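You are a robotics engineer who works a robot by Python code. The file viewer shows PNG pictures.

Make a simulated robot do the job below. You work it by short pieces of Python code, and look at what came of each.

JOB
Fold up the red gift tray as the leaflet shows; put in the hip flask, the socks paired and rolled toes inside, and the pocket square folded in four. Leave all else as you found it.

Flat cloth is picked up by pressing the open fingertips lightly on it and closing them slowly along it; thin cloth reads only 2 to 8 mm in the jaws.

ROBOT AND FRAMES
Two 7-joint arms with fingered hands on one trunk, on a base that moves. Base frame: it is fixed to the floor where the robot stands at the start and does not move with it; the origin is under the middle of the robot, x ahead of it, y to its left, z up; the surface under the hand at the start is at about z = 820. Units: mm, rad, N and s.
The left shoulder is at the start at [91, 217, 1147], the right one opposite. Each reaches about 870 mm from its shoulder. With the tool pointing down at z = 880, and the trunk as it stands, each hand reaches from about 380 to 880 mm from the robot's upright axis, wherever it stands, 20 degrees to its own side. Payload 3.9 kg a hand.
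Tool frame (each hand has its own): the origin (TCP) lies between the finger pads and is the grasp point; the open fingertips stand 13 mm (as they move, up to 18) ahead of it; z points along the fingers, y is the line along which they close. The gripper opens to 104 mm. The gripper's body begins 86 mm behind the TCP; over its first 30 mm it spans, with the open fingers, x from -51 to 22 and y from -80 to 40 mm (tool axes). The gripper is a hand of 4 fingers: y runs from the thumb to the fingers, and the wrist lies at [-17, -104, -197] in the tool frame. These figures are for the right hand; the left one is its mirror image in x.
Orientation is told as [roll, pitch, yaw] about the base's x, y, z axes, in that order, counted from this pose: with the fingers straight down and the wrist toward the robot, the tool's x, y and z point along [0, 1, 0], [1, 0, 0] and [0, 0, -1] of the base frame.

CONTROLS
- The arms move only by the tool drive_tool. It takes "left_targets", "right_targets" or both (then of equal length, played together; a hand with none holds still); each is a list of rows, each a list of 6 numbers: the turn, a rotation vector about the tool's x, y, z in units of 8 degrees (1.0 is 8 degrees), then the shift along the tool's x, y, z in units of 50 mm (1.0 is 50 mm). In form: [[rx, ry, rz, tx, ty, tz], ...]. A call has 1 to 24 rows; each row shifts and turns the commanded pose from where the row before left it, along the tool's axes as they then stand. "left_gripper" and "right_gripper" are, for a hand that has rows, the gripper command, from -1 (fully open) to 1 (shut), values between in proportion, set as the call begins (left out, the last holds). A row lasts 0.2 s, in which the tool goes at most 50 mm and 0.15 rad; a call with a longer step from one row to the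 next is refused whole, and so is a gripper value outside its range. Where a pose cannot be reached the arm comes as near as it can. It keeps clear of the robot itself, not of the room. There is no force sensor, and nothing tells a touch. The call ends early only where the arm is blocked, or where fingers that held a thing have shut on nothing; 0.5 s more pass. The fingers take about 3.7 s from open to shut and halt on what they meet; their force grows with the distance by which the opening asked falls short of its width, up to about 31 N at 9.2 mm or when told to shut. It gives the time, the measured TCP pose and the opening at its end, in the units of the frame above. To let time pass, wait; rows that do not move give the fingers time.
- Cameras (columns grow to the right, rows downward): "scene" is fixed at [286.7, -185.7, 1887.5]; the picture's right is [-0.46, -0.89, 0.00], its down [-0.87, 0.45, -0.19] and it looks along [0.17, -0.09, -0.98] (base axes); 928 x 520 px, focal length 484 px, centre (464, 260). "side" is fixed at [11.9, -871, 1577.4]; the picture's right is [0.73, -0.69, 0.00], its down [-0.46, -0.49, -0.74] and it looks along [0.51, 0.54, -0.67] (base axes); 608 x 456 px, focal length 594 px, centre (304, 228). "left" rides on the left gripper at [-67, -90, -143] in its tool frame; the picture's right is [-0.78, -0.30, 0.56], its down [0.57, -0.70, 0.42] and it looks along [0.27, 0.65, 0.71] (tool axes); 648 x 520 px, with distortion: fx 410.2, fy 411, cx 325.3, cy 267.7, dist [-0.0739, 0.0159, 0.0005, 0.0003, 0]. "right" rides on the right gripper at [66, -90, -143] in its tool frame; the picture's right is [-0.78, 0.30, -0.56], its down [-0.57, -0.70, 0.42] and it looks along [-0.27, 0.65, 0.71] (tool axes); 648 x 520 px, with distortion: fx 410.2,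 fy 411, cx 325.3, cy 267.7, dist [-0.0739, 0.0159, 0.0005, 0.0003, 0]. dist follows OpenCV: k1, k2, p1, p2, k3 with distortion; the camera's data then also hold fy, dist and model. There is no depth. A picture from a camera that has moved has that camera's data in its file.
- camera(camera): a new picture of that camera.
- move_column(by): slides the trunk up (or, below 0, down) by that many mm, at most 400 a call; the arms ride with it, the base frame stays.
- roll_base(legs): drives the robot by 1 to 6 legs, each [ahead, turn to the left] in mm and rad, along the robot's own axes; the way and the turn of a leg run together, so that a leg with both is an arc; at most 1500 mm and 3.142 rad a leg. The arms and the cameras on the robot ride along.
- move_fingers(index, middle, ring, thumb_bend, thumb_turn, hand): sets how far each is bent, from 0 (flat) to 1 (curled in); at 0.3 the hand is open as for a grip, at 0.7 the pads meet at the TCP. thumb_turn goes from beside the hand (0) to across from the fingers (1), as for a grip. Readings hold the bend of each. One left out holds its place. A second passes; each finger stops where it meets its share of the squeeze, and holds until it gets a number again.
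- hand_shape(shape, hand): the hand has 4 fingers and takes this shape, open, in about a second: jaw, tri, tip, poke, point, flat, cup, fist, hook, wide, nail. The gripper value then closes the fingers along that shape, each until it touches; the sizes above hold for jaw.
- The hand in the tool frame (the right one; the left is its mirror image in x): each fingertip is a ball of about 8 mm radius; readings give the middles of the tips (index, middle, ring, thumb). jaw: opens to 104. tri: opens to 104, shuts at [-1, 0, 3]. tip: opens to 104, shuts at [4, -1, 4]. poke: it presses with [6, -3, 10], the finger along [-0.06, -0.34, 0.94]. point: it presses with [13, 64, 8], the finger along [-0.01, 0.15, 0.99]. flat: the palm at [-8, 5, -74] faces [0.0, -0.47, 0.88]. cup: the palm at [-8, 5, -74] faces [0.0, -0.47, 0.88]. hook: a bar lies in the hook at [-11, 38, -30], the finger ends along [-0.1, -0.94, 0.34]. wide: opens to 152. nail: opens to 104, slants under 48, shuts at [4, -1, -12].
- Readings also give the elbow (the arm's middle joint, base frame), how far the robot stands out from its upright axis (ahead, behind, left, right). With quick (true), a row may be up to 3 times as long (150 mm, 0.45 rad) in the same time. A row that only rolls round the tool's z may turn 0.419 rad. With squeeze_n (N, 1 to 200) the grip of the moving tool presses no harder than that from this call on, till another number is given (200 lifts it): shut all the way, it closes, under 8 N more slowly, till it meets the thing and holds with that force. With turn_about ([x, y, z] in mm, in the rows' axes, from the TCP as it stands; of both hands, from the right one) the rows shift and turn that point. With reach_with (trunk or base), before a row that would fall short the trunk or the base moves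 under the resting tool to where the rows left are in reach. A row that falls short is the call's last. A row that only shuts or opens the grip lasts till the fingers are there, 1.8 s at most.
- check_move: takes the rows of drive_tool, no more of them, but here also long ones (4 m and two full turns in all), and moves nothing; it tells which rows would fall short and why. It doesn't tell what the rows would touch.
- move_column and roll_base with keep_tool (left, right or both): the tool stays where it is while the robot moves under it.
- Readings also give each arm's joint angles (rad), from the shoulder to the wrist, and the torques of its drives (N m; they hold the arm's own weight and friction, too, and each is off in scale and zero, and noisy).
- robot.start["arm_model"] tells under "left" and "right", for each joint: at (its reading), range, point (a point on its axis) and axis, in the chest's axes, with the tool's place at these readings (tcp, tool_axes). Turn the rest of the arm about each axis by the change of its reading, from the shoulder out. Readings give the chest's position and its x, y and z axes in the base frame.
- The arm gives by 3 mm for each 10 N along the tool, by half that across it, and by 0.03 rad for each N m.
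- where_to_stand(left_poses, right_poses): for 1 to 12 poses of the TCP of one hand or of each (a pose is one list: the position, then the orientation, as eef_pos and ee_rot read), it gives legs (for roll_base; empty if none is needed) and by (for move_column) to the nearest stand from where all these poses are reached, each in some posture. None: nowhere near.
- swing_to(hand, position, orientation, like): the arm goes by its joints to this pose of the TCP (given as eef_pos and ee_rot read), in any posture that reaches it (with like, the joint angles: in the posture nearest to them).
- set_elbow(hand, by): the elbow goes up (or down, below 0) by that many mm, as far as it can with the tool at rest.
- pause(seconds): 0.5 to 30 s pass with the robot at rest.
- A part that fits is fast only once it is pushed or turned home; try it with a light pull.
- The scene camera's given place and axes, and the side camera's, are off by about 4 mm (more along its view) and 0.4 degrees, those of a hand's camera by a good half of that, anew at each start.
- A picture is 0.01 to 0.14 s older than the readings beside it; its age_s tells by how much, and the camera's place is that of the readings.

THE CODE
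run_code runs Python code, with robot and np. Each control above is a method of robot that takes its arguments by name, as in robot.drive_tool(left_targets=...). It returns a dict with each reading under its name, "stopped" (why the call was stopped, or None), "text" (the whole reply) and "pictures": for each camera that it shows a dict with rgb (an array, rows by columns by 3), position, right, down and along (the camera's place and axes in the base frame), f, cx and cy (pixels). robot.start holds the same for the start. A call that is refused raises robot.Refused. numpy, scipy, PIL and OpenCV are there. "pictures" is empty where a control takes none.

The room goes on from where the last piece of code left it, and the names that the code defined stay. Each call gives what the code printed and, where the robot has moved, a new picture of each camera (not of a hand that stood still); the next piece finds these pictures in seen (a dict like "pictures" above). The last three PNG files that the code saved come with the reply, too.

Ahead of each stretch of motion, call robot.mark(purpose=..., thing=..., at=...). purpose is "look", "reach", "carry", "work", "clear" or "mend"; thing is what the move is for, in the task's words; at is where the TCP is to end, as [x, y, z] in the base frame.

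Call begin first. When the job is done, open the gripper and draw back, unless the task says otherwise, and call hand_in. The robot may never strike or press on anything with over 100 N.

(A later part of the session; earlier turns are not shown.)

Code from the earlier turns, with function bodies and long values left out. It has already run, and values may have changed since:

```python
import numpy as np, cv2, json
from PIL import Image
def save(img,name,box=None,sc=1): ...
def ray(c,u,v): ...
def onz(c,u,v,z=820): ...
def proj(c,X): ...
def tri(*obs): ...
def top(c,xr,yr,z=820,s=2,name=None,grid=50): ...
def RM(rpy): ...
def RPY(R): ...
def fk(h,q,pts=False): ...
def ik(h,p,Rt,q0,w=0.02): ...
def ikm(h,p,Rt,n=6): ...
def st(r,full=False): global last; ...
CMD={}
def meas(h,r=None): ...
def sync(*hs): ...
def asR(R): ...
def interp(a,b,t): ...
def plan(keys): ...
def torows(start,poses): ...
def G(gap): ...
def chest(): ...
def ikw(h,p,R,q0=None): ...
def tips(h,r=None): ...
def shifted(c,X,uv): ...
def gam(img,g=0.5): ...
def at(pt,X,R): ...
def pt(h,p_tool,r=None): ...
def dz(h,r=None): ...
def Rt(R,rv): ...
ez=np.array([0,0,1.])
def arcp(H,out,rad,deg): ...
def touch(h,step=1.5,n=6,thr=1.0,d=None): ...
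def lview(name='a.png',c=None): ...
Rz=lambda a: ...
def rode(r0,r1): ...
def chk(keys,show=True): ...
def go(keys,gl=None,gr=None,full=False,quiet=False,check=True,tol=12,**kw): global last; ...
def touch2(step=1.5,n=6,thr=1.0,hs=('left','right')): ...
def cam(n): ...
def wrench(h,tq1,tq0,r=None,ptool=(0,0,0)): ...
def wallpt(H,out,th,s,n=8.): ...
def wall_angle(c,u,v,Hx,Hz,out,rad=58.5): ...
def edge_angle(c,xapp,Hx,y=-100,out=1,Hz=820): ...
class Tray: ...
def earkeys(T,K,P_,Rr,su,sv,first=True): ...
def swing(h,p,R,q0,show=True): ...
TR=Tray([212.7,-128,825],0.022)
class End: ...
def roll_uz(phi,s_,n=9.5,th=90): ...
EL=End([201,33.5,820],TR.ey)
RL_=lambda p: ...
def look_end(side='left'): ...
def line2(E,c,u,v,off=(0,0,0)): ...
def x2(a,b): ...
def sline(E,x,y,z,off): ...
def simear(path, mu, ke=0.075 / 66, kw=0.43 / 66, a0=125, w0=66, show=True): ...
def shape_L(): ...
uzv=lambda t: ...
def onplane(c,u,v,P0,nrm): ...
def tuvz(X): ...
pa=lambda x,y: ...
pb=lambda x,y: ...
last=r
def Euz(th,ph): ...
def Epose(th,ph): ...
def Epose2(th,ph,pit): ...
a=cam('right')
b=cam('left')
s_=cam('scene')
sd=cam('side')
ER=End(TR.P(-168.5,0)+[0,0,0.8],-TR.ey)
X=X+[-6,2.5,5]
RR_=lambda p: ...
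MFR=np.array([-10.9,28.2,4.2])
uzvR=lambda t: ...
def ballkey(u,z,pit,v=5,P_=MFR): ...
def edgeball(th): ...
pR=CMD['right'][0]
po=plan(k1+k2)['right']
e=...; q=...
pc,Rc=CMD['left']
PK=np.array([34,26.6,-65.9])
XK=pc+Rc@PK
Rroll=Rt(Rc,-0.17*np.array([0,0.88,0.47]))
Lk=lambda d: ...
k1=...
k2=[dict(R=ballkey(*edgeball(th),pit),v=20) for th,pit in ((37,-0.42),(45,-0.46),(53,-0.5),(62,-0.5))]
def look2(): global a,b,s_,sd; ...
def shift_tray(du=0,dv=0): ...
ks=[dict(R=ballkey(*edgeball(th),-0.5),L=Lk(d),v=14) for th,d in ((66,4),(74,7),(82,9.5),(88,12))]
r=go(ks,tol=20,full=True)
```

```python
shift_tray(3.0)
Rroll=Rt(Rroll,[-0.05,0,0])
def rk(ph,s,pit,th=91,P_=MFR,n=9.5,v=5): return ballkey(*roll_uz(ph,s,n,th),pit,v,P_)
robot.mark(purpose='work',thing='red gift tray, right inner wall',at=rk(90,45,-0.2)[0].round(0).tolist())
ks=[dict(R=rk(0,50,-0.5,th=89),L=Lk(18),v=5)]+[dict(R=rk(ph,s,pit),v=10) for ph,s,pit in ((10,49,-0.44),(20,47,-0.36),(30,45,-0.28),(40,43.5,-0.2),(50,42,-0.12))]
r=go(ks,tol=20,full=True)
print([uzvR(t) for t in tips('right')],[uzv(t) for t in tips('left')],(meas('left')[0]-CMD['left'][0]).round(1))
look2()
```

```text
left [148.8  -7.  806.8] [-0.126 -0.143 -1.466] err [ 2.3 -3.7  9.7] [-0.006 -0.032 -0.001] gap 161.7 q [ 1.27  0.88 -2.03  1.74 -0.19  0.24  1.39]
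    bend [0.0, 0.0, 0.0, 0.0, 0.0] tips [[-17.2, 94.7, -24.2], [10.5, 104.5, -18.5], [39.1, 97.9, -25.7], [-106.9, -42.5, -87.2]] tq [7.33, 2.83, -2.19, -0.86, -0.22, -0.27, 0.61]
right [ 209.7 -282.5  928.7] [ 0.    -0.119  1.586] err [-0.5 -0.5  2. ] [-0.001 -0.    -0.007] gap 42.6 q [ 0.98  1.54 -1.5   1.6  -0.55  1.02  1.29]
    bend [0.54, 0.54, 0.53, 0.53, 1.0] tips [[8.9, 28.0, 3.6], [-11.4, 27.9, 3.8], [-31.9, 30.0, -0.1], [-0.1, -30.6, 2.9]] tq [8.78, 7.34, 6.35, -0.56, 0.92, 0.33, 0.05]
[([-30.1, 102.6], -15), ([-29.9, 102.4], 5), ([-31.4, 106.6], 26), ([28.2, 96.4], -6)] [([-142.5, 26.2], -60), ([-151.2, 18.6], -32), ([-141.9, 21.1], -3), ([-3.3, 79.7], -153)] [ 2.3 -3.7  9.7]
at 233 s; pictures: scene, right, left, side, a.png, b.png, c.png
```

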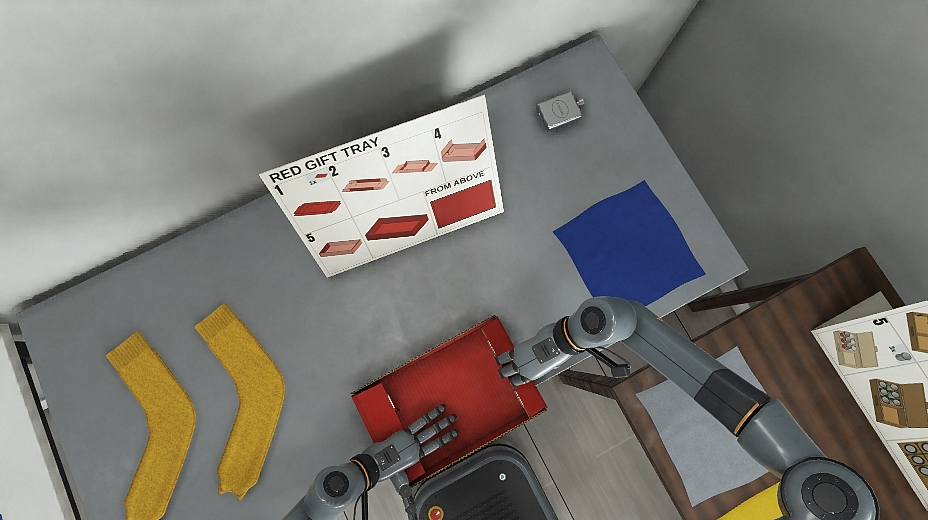

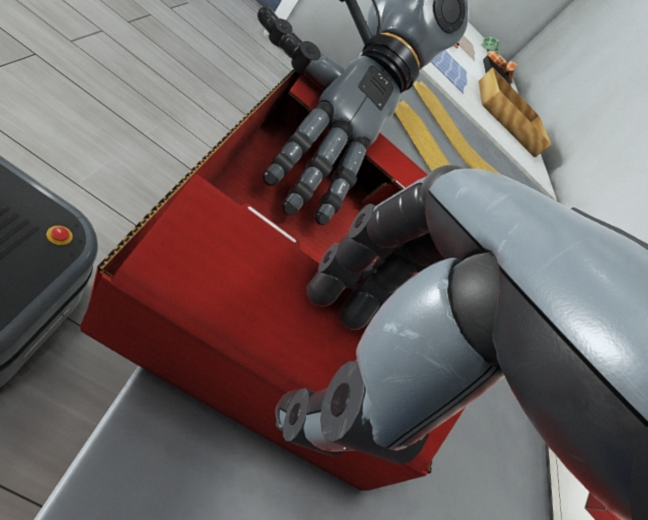

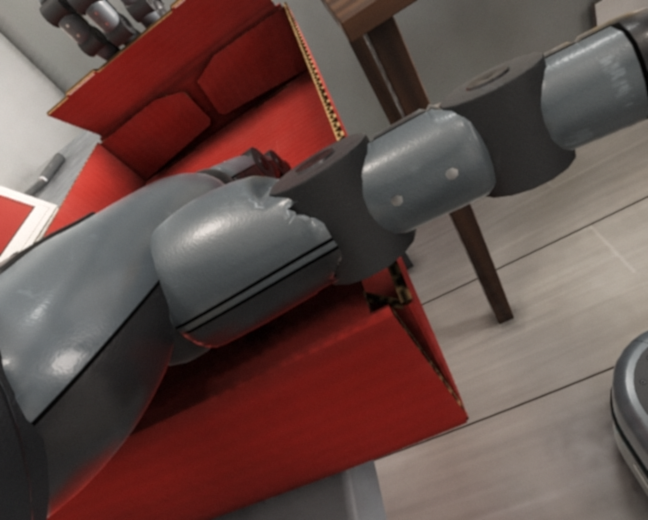

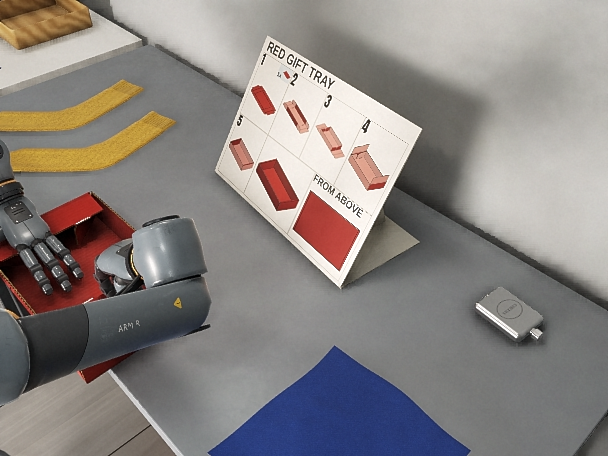

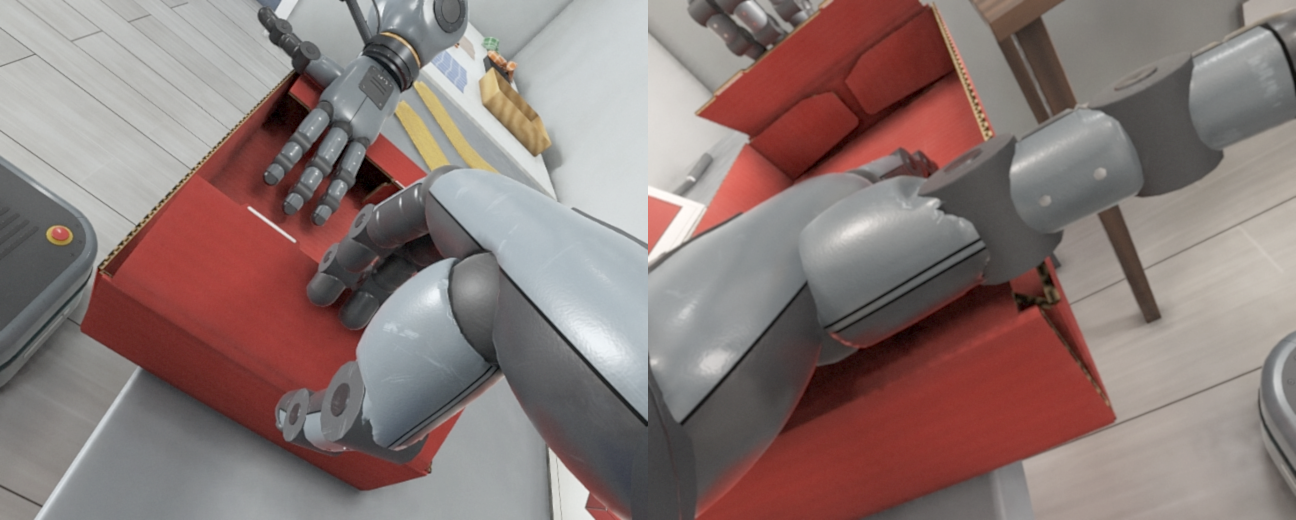

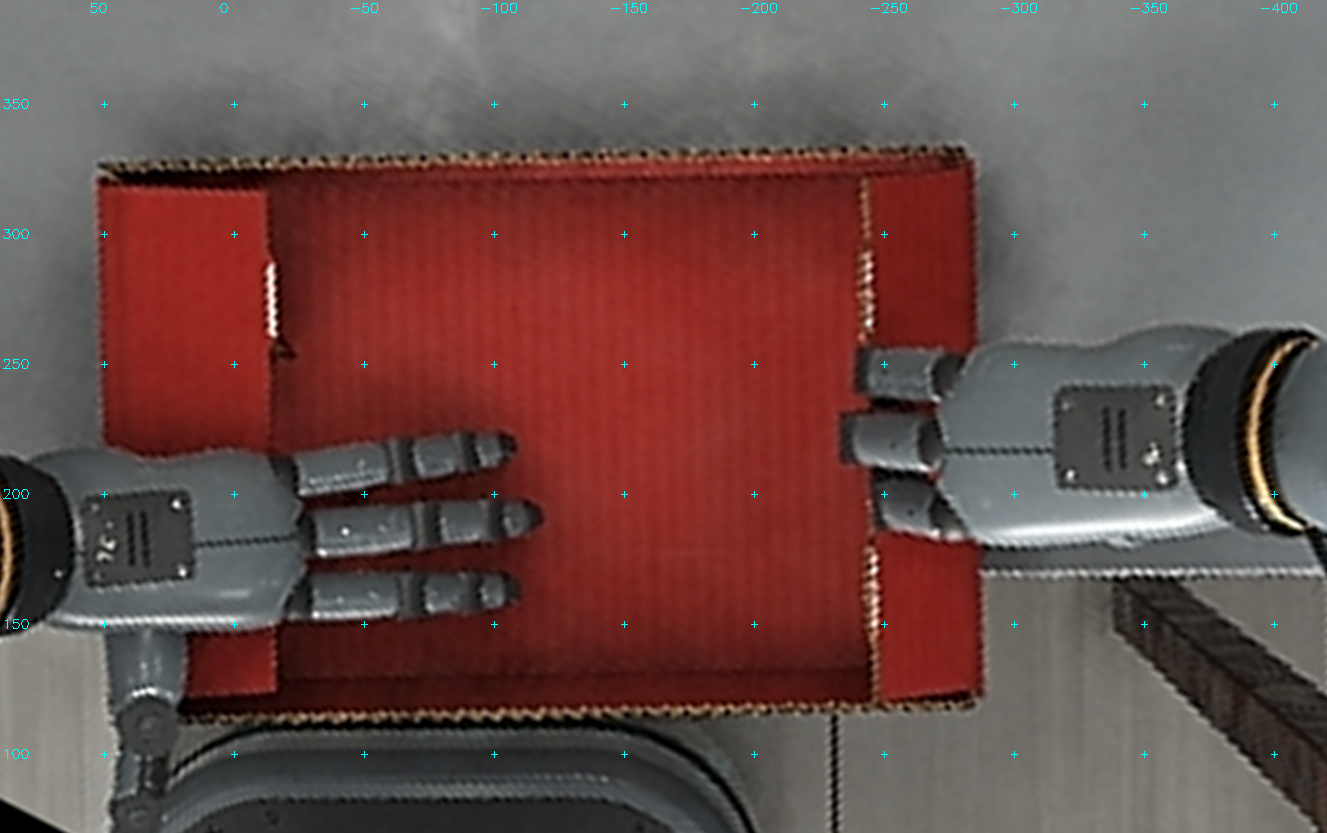

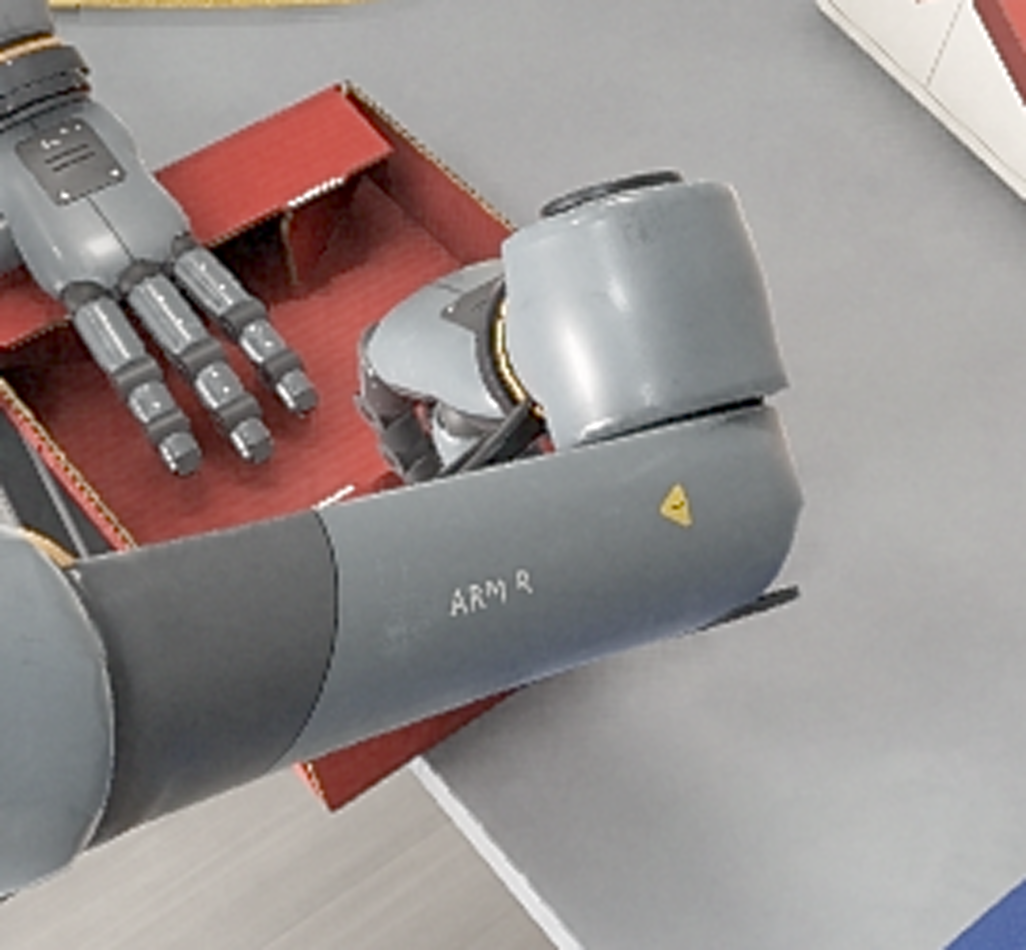

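```python
MF=lambda g,h='right': np.array([-10.9 if h=='right' else 10.9,7+g/2,4.2])
TH=lambda g: np.array([0,-9-g/2,3.0])
ks=[dict(R=rk(56,42,-0.12,P_=MF(49)),L=Lk(15.5),n=1),dict(R=rk(62,42,-0.13,P_=MF(55)),L=Lk(14),n=1)]
ks+=[dict(R=rk(ph,s,pit,P_=MF(55),th=90),v=10) for ph,s,pit in ((72,43,-0.14),(82,44,-0.14),(92,45,-0.13),(102,45,-0.08),(112,45,-0.02))]
for k_ in ks: p_,R_=k_['R']; print(ER.uz(p_+R_@MF(55)),ER.uz(p_+R_@TH(55)))
robot.mark(purpose='work',thing='red gift tray, right inner wall',at=rk(180,40,0.45,P_=MF(18))[0].round(0).tolist())
r=go(ks,gr=G(55),tol=20,full=True)
print([uzvR(t) for t in tips('right')],[uzv(t) for t in tips('left')],(meas('left')[0]-CMD['left'][0]).round(1))
look2()
```

```text
[-37.5  97.3] [33.2 90. ]
[-37.9  93.5] [32.7 85.4]
[-42.1  88. ] [28.4 79.3]
[-46.8  80.8] [23.6 72.1]
[-50.3  72.8] [20.2 64.8]
[-51.4  64.3] [19.4 59.9]
[-51.1  55.9] [19.9 55.6]
left [148.5  -6.3 807.2] [-0.134 -0.136 -1.466] err [ 2.  -3.   6.1] [-0.    -0.023 -0.002] gap 161.7 q [ 1.29  0.87 -2.04  1.74 -0.19  0.25  1.4 ]
    bend [0.0, 0.0, 0.03, 0.0, 0.0] tips [[-17.2, 94.7, -24.2], [10.5, 104.5, -18.5], [37.2, 93.6, -19.3], [-106.9, -42.5, -87.2]] tq [10.85, 3.68, 0.46, -0.84, -0.02, -0.27, 0.55]
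right [ 209.8 -267.3  887.7] [-0.006 -0.025  1.588] err [-0.1  0.5  2.5] [ 0.005 -0.006 -0.005] gap 55.0 q [ 0.99  1.46 -1.54  1.6  -0.67  0.92  1.36]
    bend [0.49, 0.48, 0.49, 0.5, 1.0] tips [[9.2, 35.7, 4.0], [-11.5, 36.2, 2.7], [-32.5, 34.6, 0.3], [-0.8, -35.8, 4.0]] tq [8.45, 7.87, 5.48, -0.58, 0.45, 0.24, 0.09]
[([-52.8, 58.7], -15), ([-53.1, 60.2], 6), ([-51.4, 62.7], 27), ([18.7, 57.0], -5)] [([-142.0, 26.1], -60), ([-150.7, 18.1], -32), ([-138.2, 13.9], -7), ([-3.2, 81.2], -152)] [ 2.  -3.   6.1]
at 235 s; pictures: scene, right, side, a.png, b.png, c.png
```

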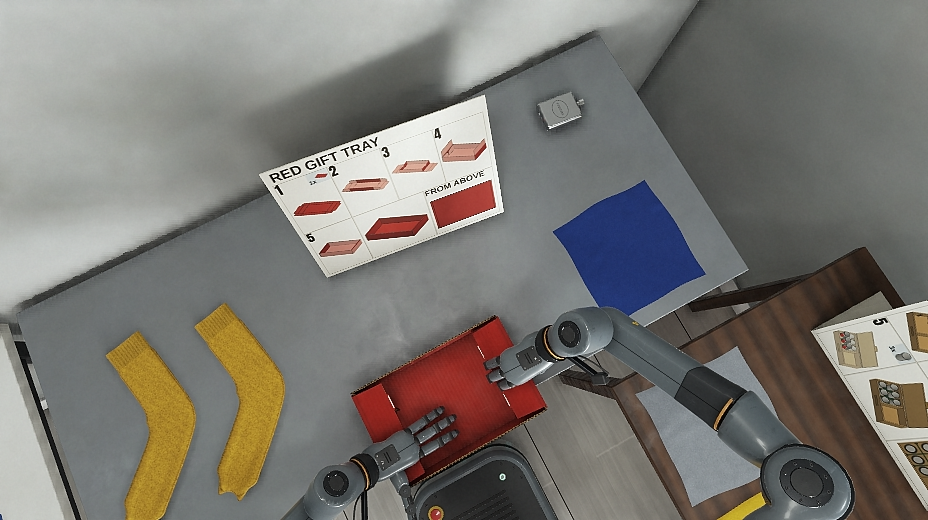

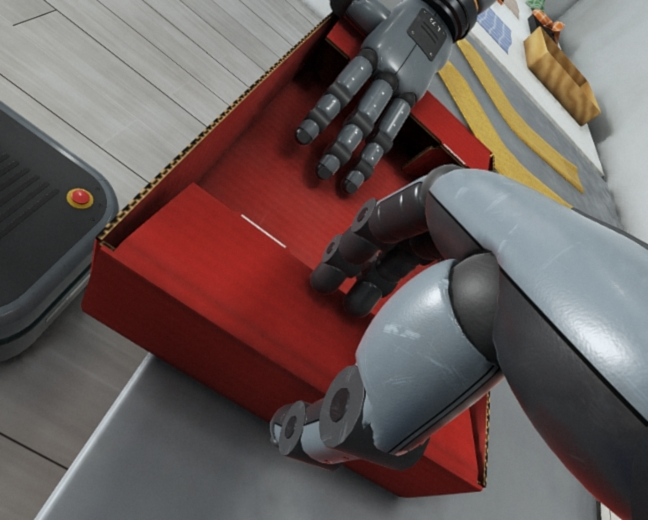

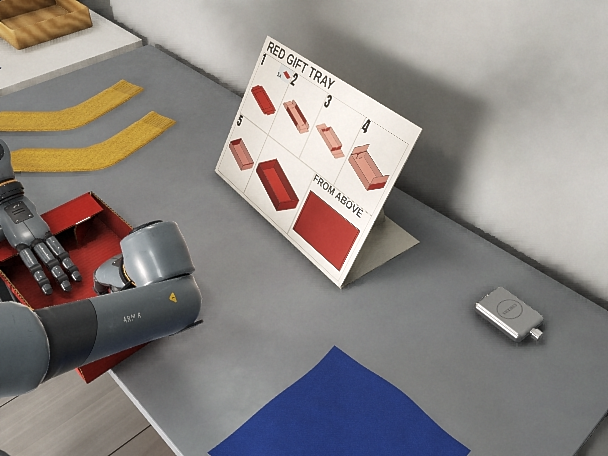

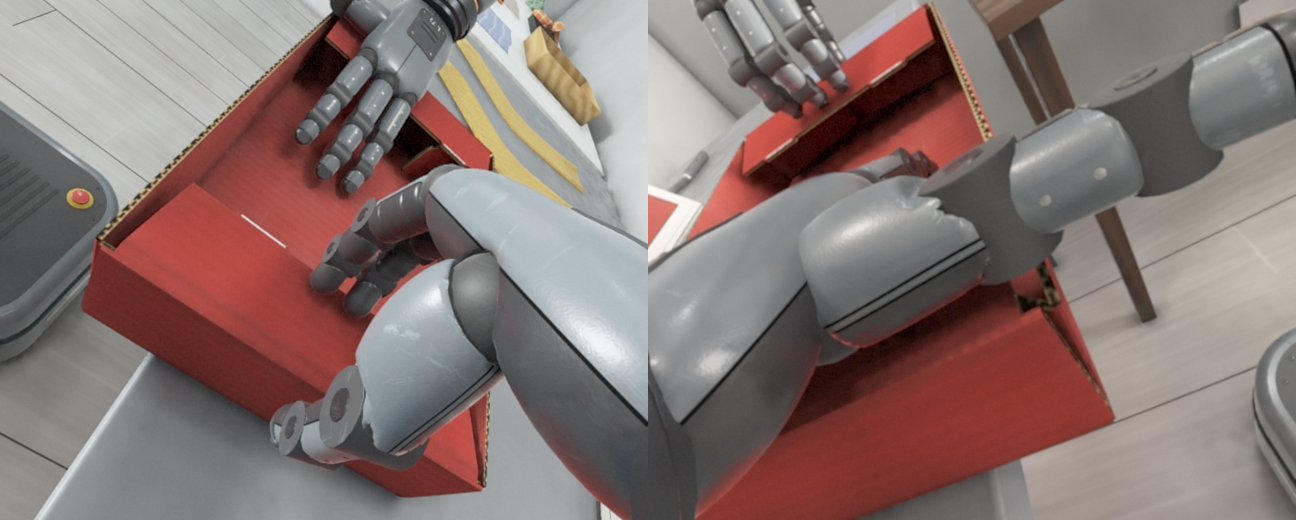

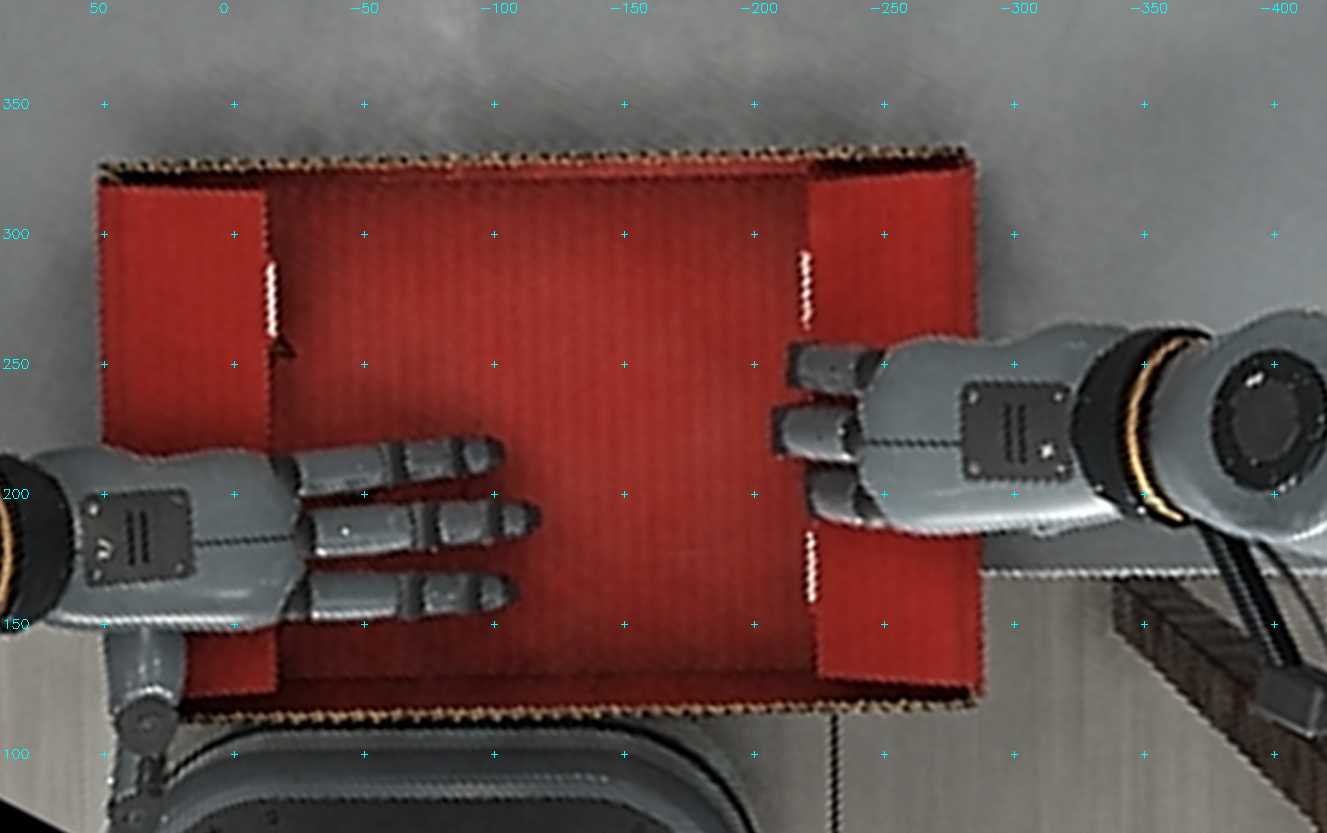

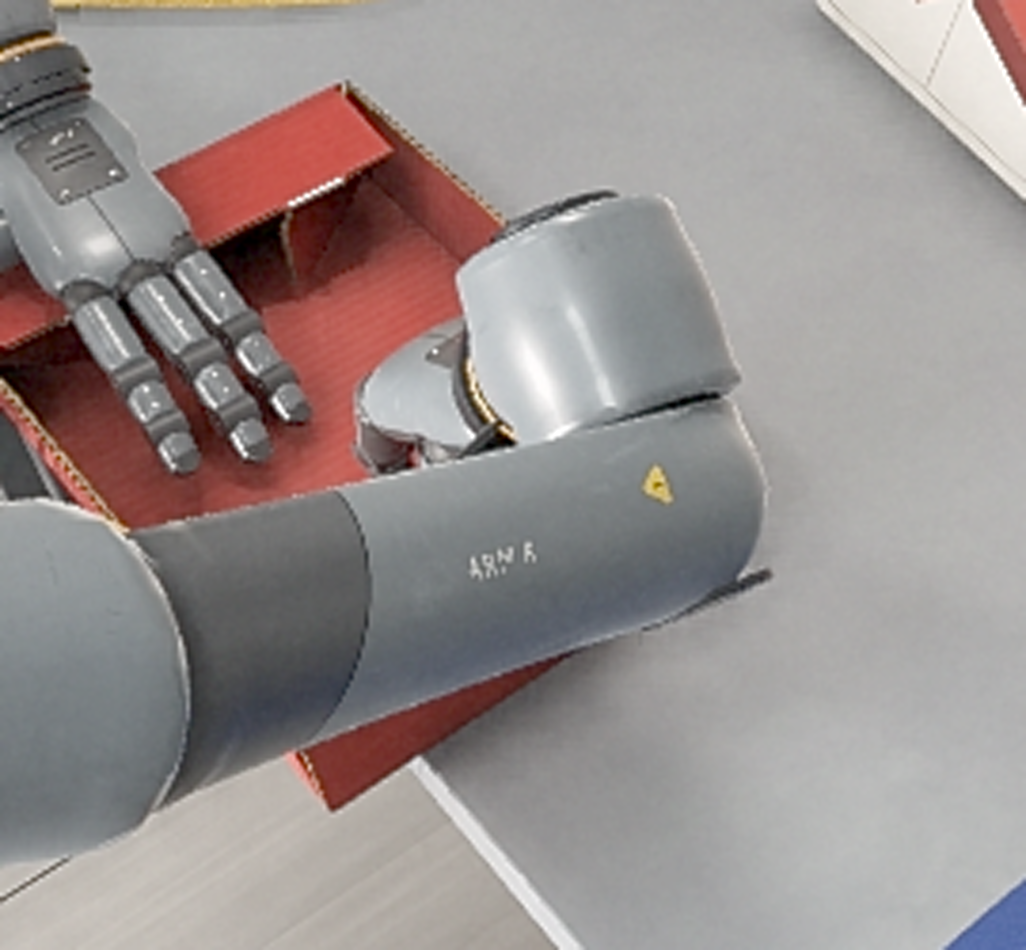

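```python
for nm,uv in (('near',(83,311)),('far',(398,496))): print(nm,uzvR(onz(a,*uv,825.5)))
print('A near',uzvR(onplane(a,96,241,ER.P(0,0,-102),TR.ex)),'A far',uzvR(onplane(a,483,490,ER.P(0,0,102),TR.ex)),'edge near',uzvR(onplane(a,193,182,ER.P(0,0,-99),TR.ex)))
sched=((121,45,0.05,49.4),(130,44,0.13,43.8),(139,43,0.21,38.2),(148,42,0.28,33),(154,41,0.34,33),(159,40,0.39,33))
ks=[dict(R=rk(ph,s,pit,P_=MF(g),th=90),n=1,v=30) for ph,s,pit,g in sched]
for k_,sc0 in zip(ks,sched): p_,R_=k_['R']; print(ER.uz(p_+R_@MF(sc0[3])),ER.uz(p_+R_@TH(sc0[3])))
```

```text
near ([-1.5, -0.3], -99)
far ([-0.5, -0.3], 104)
A near ([1.7, 67.4], -102) A far ([0.8, 62.7], 102) edge near ([-103.4, 5.0], -99)
[-49.6  48.4] [15.7 52.9]
[-46.2  42. ] [13.  50.9]
[-41.9  36.2] [10.8 48.7]
[-37.   31.3] [ 9.7 46. ]
[-33.3  28.9] [12.5 46.4]
[-30.1  27.3] [14.8 47.1]
at 235 s; pictures: none, as the robot has not moved
```

```python
sched=((120,45,0.05,50),(128,44,0.12,45),(136,43,0.19,40),(144,42,0.26,35),(151,41,0.32,31),(157,40,0.37,31),(161,40,0.40,31))
ks=[dict(R=rk(ph,s,pit,P_=MF(g),th=90),n=1,v=30) for ph,s,pit,g in sched]
r=go(ks,gr=G(31),tol=20,full=True)
print([uzvR(t) for t in tips('right')],(meas('left')[0]-CMD['left'][0]).round(1))
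look2()
```

```text
right [ 210.6 -273.   866.7] [-0.002  0.396  1.592] err [0.6 1.5 1.8] [ 0.004 -0.002 -0.   ] gap 31.1 q [ 1.26  1.35 -1.74  1.64 -1.19  0.88  1.88]
    bend [0.6, 0.57, 0.61, 0.59, 1.0] tips [[9.1, 22.3, 3.4], [-11.1, 25.0, 3.2], [-31.6, 19.5, -0.1], [0.1, -20.9, 2.1]] tq [9.46, 6.17, 5.21, -0.95, 0.26, 0.49, 0.0]
[([-30.6, 29.1], -14), ([-33.1, 28.3], 6), ([-29.3, 33.5], 26), ([8.8, 47.0], -5)] [ 1.7 -1.7  5.8]
at 237 s; pictures: scene, right, side, a.png, b.png, c.png
```

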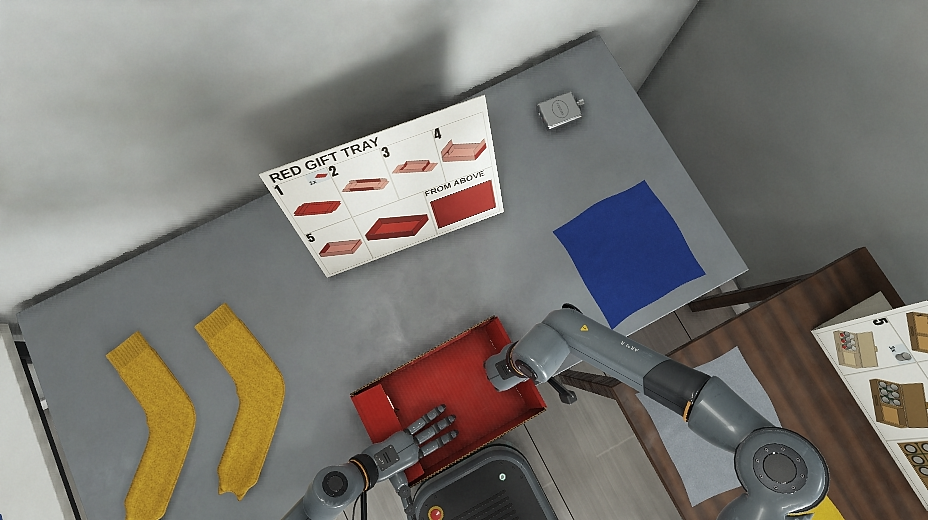

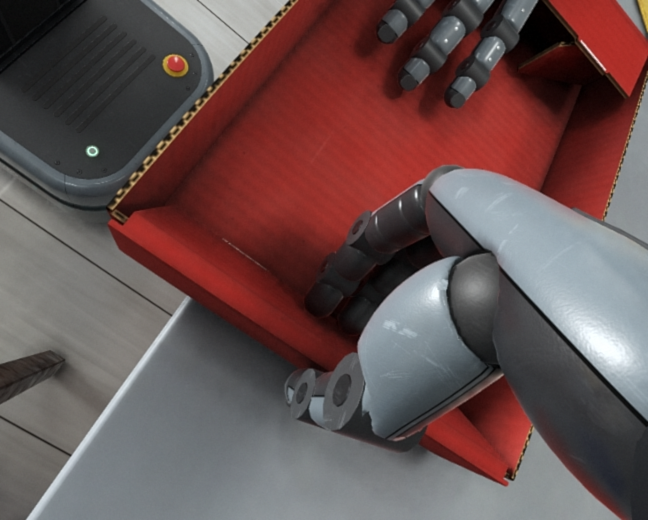

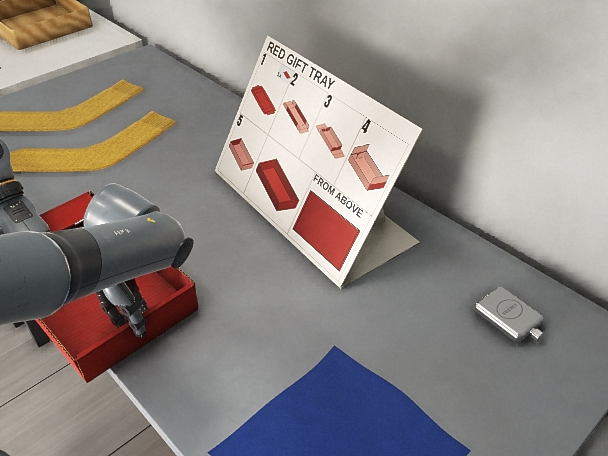

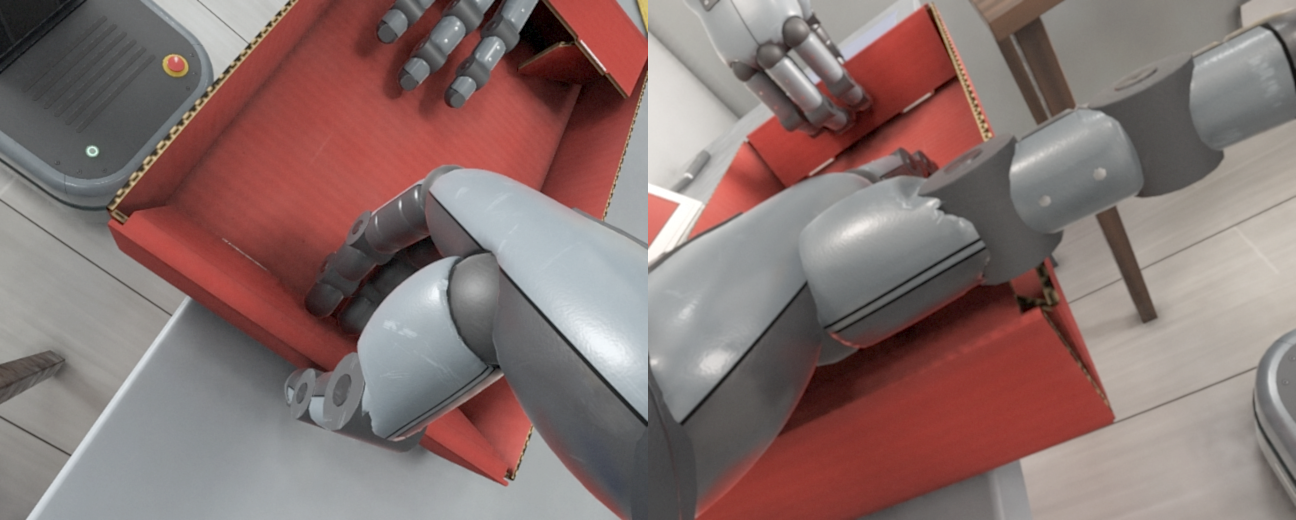

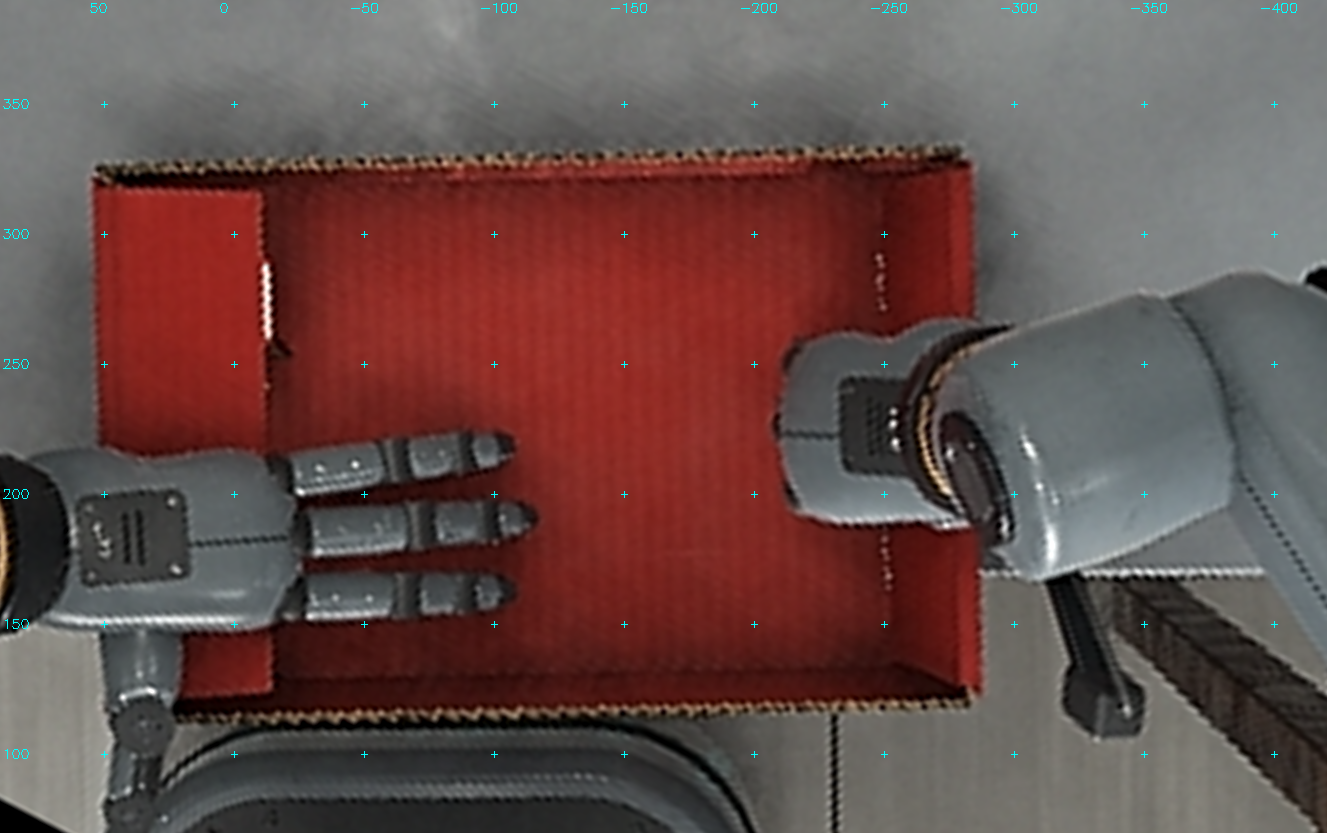

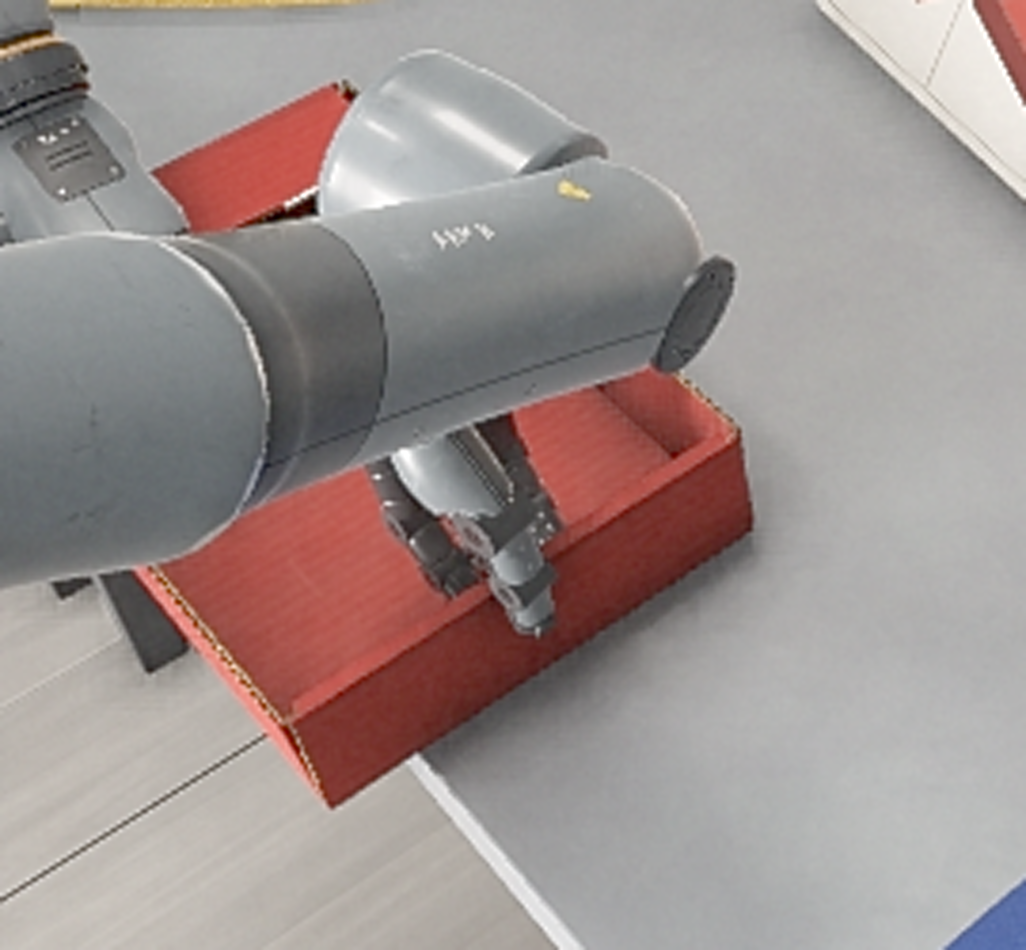

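```python
def tk(u,z,pit,g,v=-5,E=None): return at(TH(g),ER.P(u,z,v),RR_(pit))
ks=[dict(R=tk(10.5,z,pit,g),n=1) for z,pit,g in ((44,0.42,26),(42.5,0.44,21),(41,0.46,17),(40,0.47,17),(39,0.47,17))]
for k_ in ks: p_,R_=k_['R']; print(ER.uz(p_+R_@MF(17)),end=' ')
r=go(ks,gr=G(9),tol=20,full=True,squeeze_n=24)
print([uzvR(t) for t in tips('right')],(meas('left')[0]-CMD['left'][0]).round(1)); print(r['text'][-600:])
look2()
```

```text
[-23.3  27.6] [-20.7  26.5] [-18.5  25.3] [-18.4  24. ] [-18.4  23. ] right [ 211.  -274.8  863.5] [-0.005  0.464  1.59 ] err [0. 3. 4.] [ 0.006 -0.004 -0.001] gap 29.6 q [ 1.29  1.32 -1.77  1.64 -1.28  0.9   1.97]
    bend [0.6, 0.59, 0.61, 0.6, 1.0] tips [[9.1, 20.9, 3.0], [-10.9, 23.0, 3.0], [-30.8, 19.0, -0.1], [-0.1, -17.6, 2.2]] tq [8.65, 6.57, 4.07, -2.52, -0.48, 0.33, 0.0]
[([-26.8, 25.6], -14), ([-28.7, 24.8], 6), ([-26.5, 29.4], 26), ([7.2, 43.6], -5)] [ 1.9 -2.4  5.9]
61, 0.6, 1.0]
right_fingertips: [[9.1, 20.9, 3.0], [-10.9, 23.0, 3.0], [-30.8, 19.0, -0.1], [-0.1, -17.6, 2.2]]
right_joint angles: [1.293, 1.323, -1.77, 1.639, -1.276, 0.895, 1.967]
right_joint torques: [8.65, 6.57, 4.07, -2.52, -0.48, 0.33, 0.0]
right_elbow: [-6.0, -456.1, 1261.9]
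right joints allow a turn about the tool's z of: [0.524, -5.236]
trunk travel left (down, up): [-681.0, 259.0]
robot x, y, heading: [-262.3, -3.5, 0.004]
stands out: [570.0, 240.0, 460.0, 530.0]
chest position: [-266.9, -0.1, 1230.7]
chest axes: [[1.0, 0.0034, 0.0022], [-0.0034, 1.0, -0.001], [-0.0022, 0.001, 1.0]]
at 238 s; pictures: scene, right, side, a.png, b.png, c.png
```

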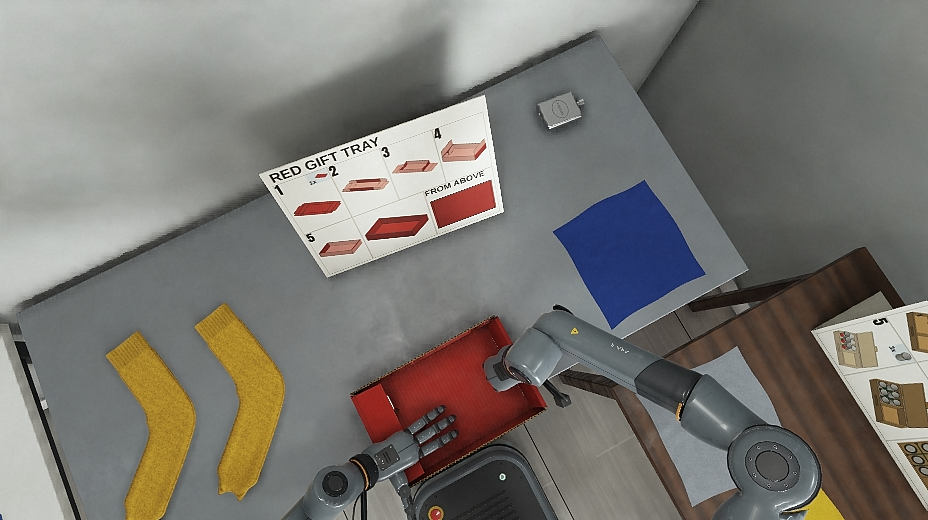

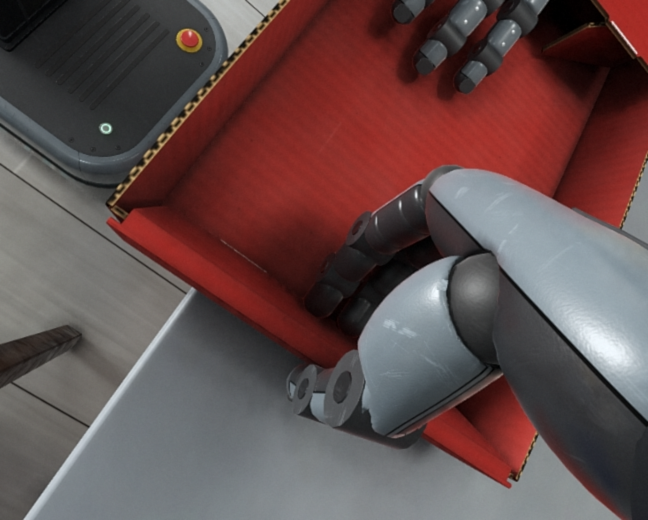

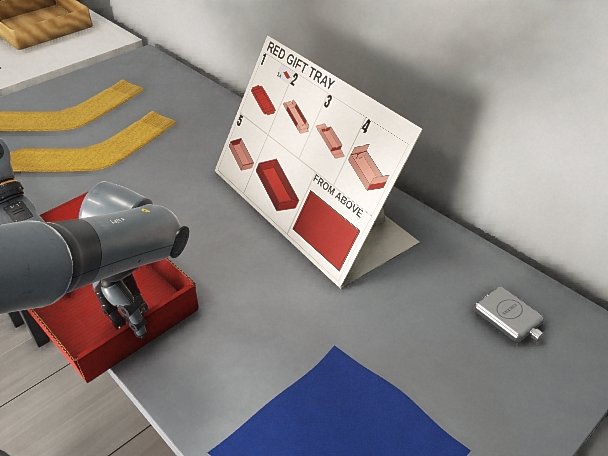

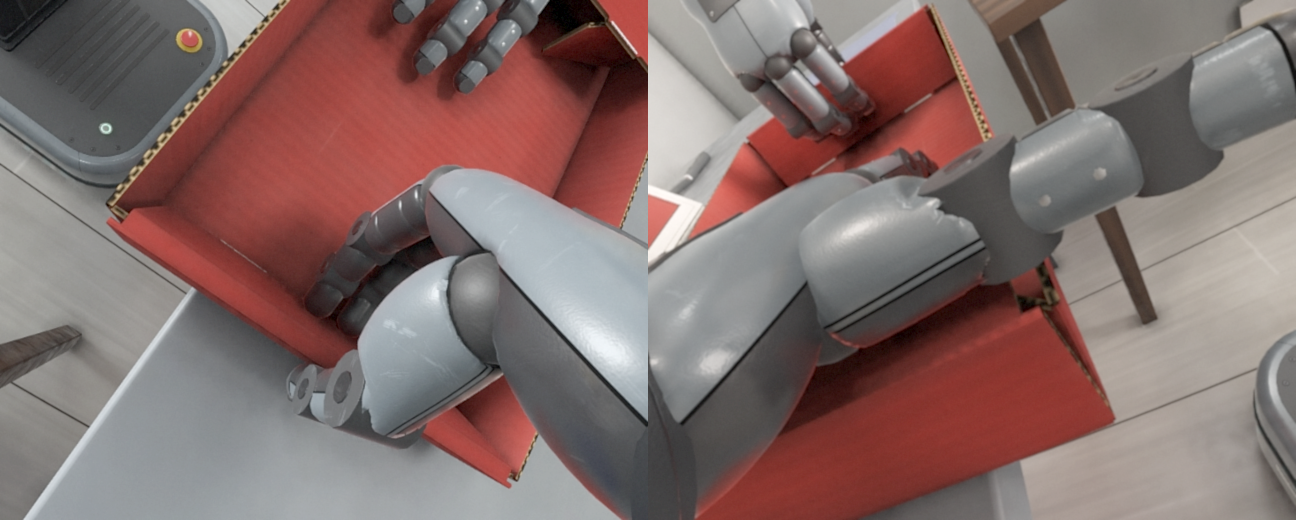

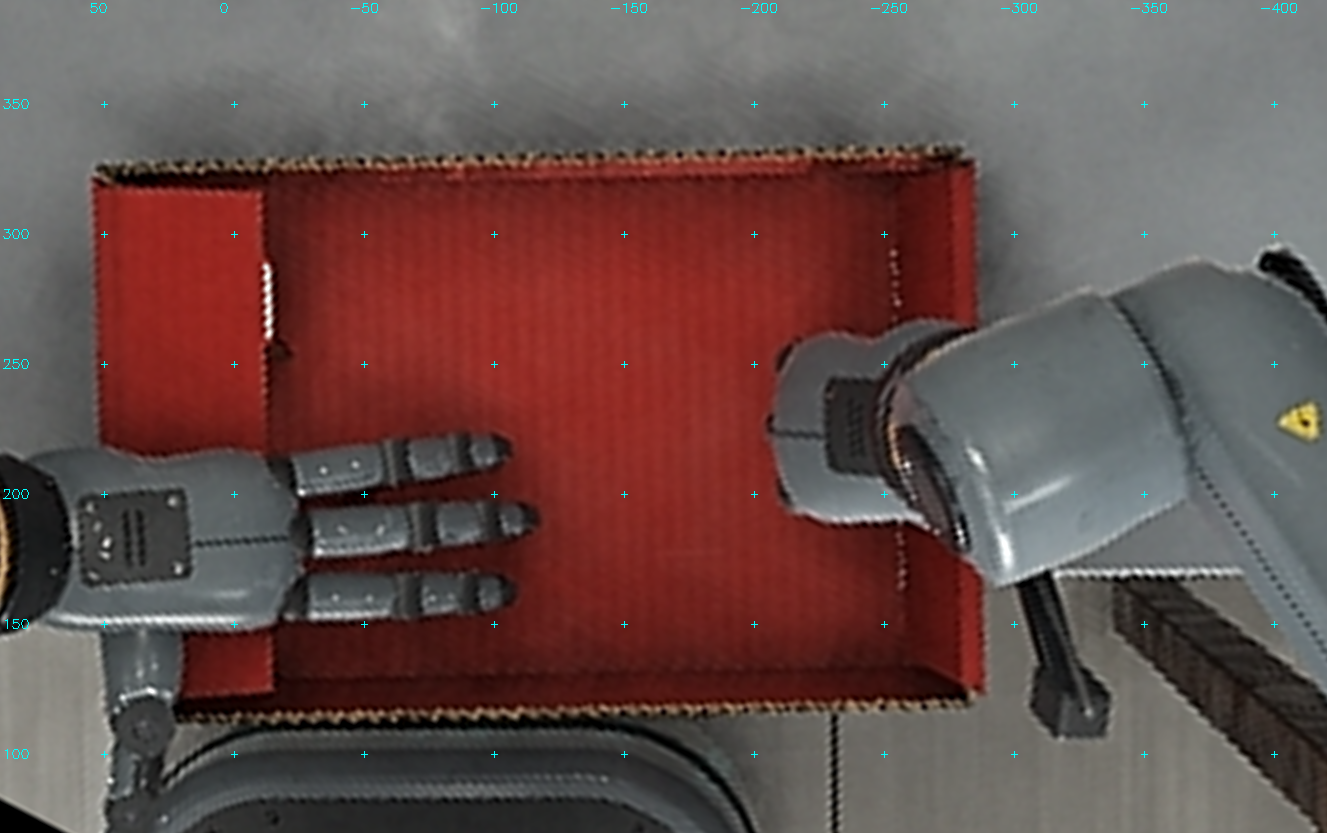

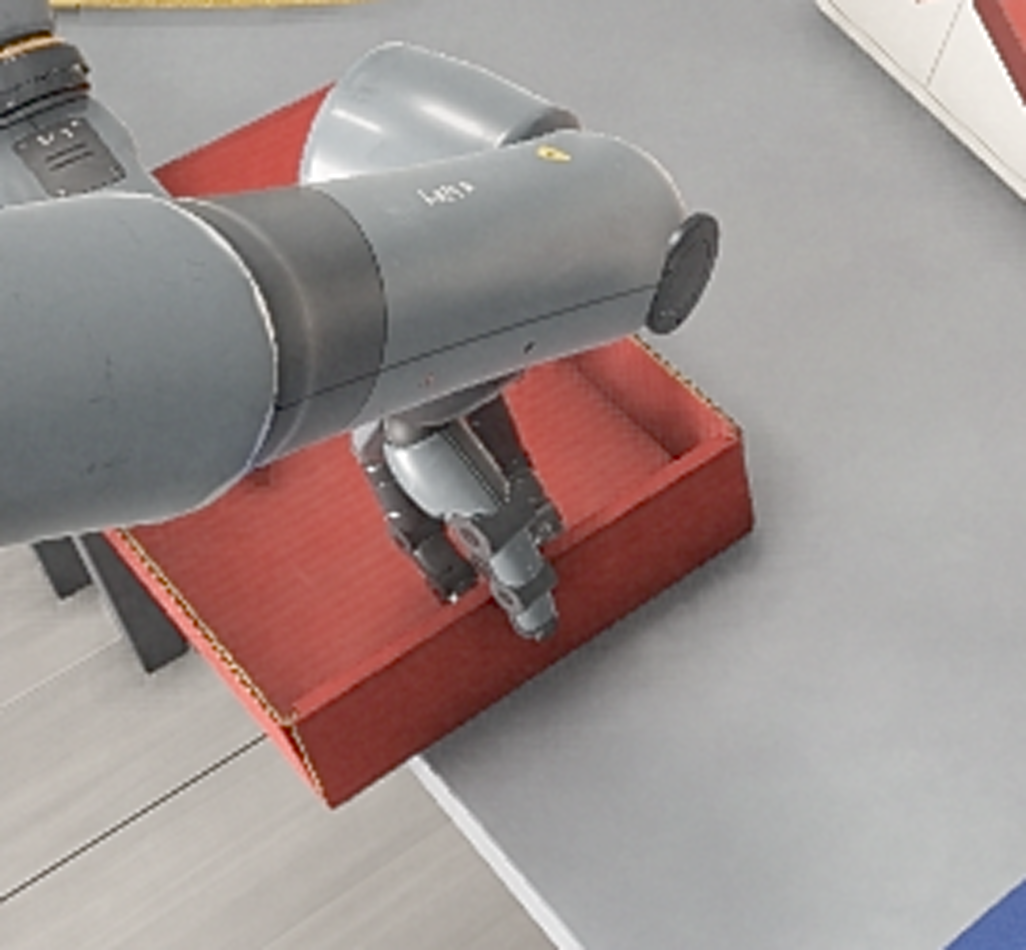

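```python
ks=[dict(R=tk(10.5,z,pit,g),n=n_) for z,pit,g,n_ in ((42,0.47,20,1),(43,0.46,19,1),(43,0.45,18,2),(42.5,0.43,17,3))]
r=go(ks,gr=1.0,tol=20,full=True,squeeze_n=200)
print([uzvR(t) for t in tips('right')],(meas('left')[0]-CMD['left'][0]).round(1))
look2()
```

```text
right [ 210.3 -275.3  864.3] [-0.002  0.429  1.59 ] err [-0.7  2.3  0.6] [ 0.001 -0.002 -0.002] gap 27.7 q [ 1.27  1.34 -1.75  1.64 -1.23  0.89  1.92]
    bend [0.6, 0.58, 0.61, 0.61, 1.0] tips [[9.1, 20.9, 3.0], [-11.1, 23.1, 4.7], [-30.8, 19.0, -0.1], [0.5, -16.9, 1.5]] tq [9.51, 7.68, 5.68, -1.65, 0.3, 0.62, -0.03]
[([-26.8, 27.1], -15), ([-28.0, 24.6], 5), ([-26.2, 30.7], 25), ([7.0, 44.2], -6)] [ 2.2 -2.5  5.8]
at 240 s; pictures: scene, side, a.png, b.png, c.png
```

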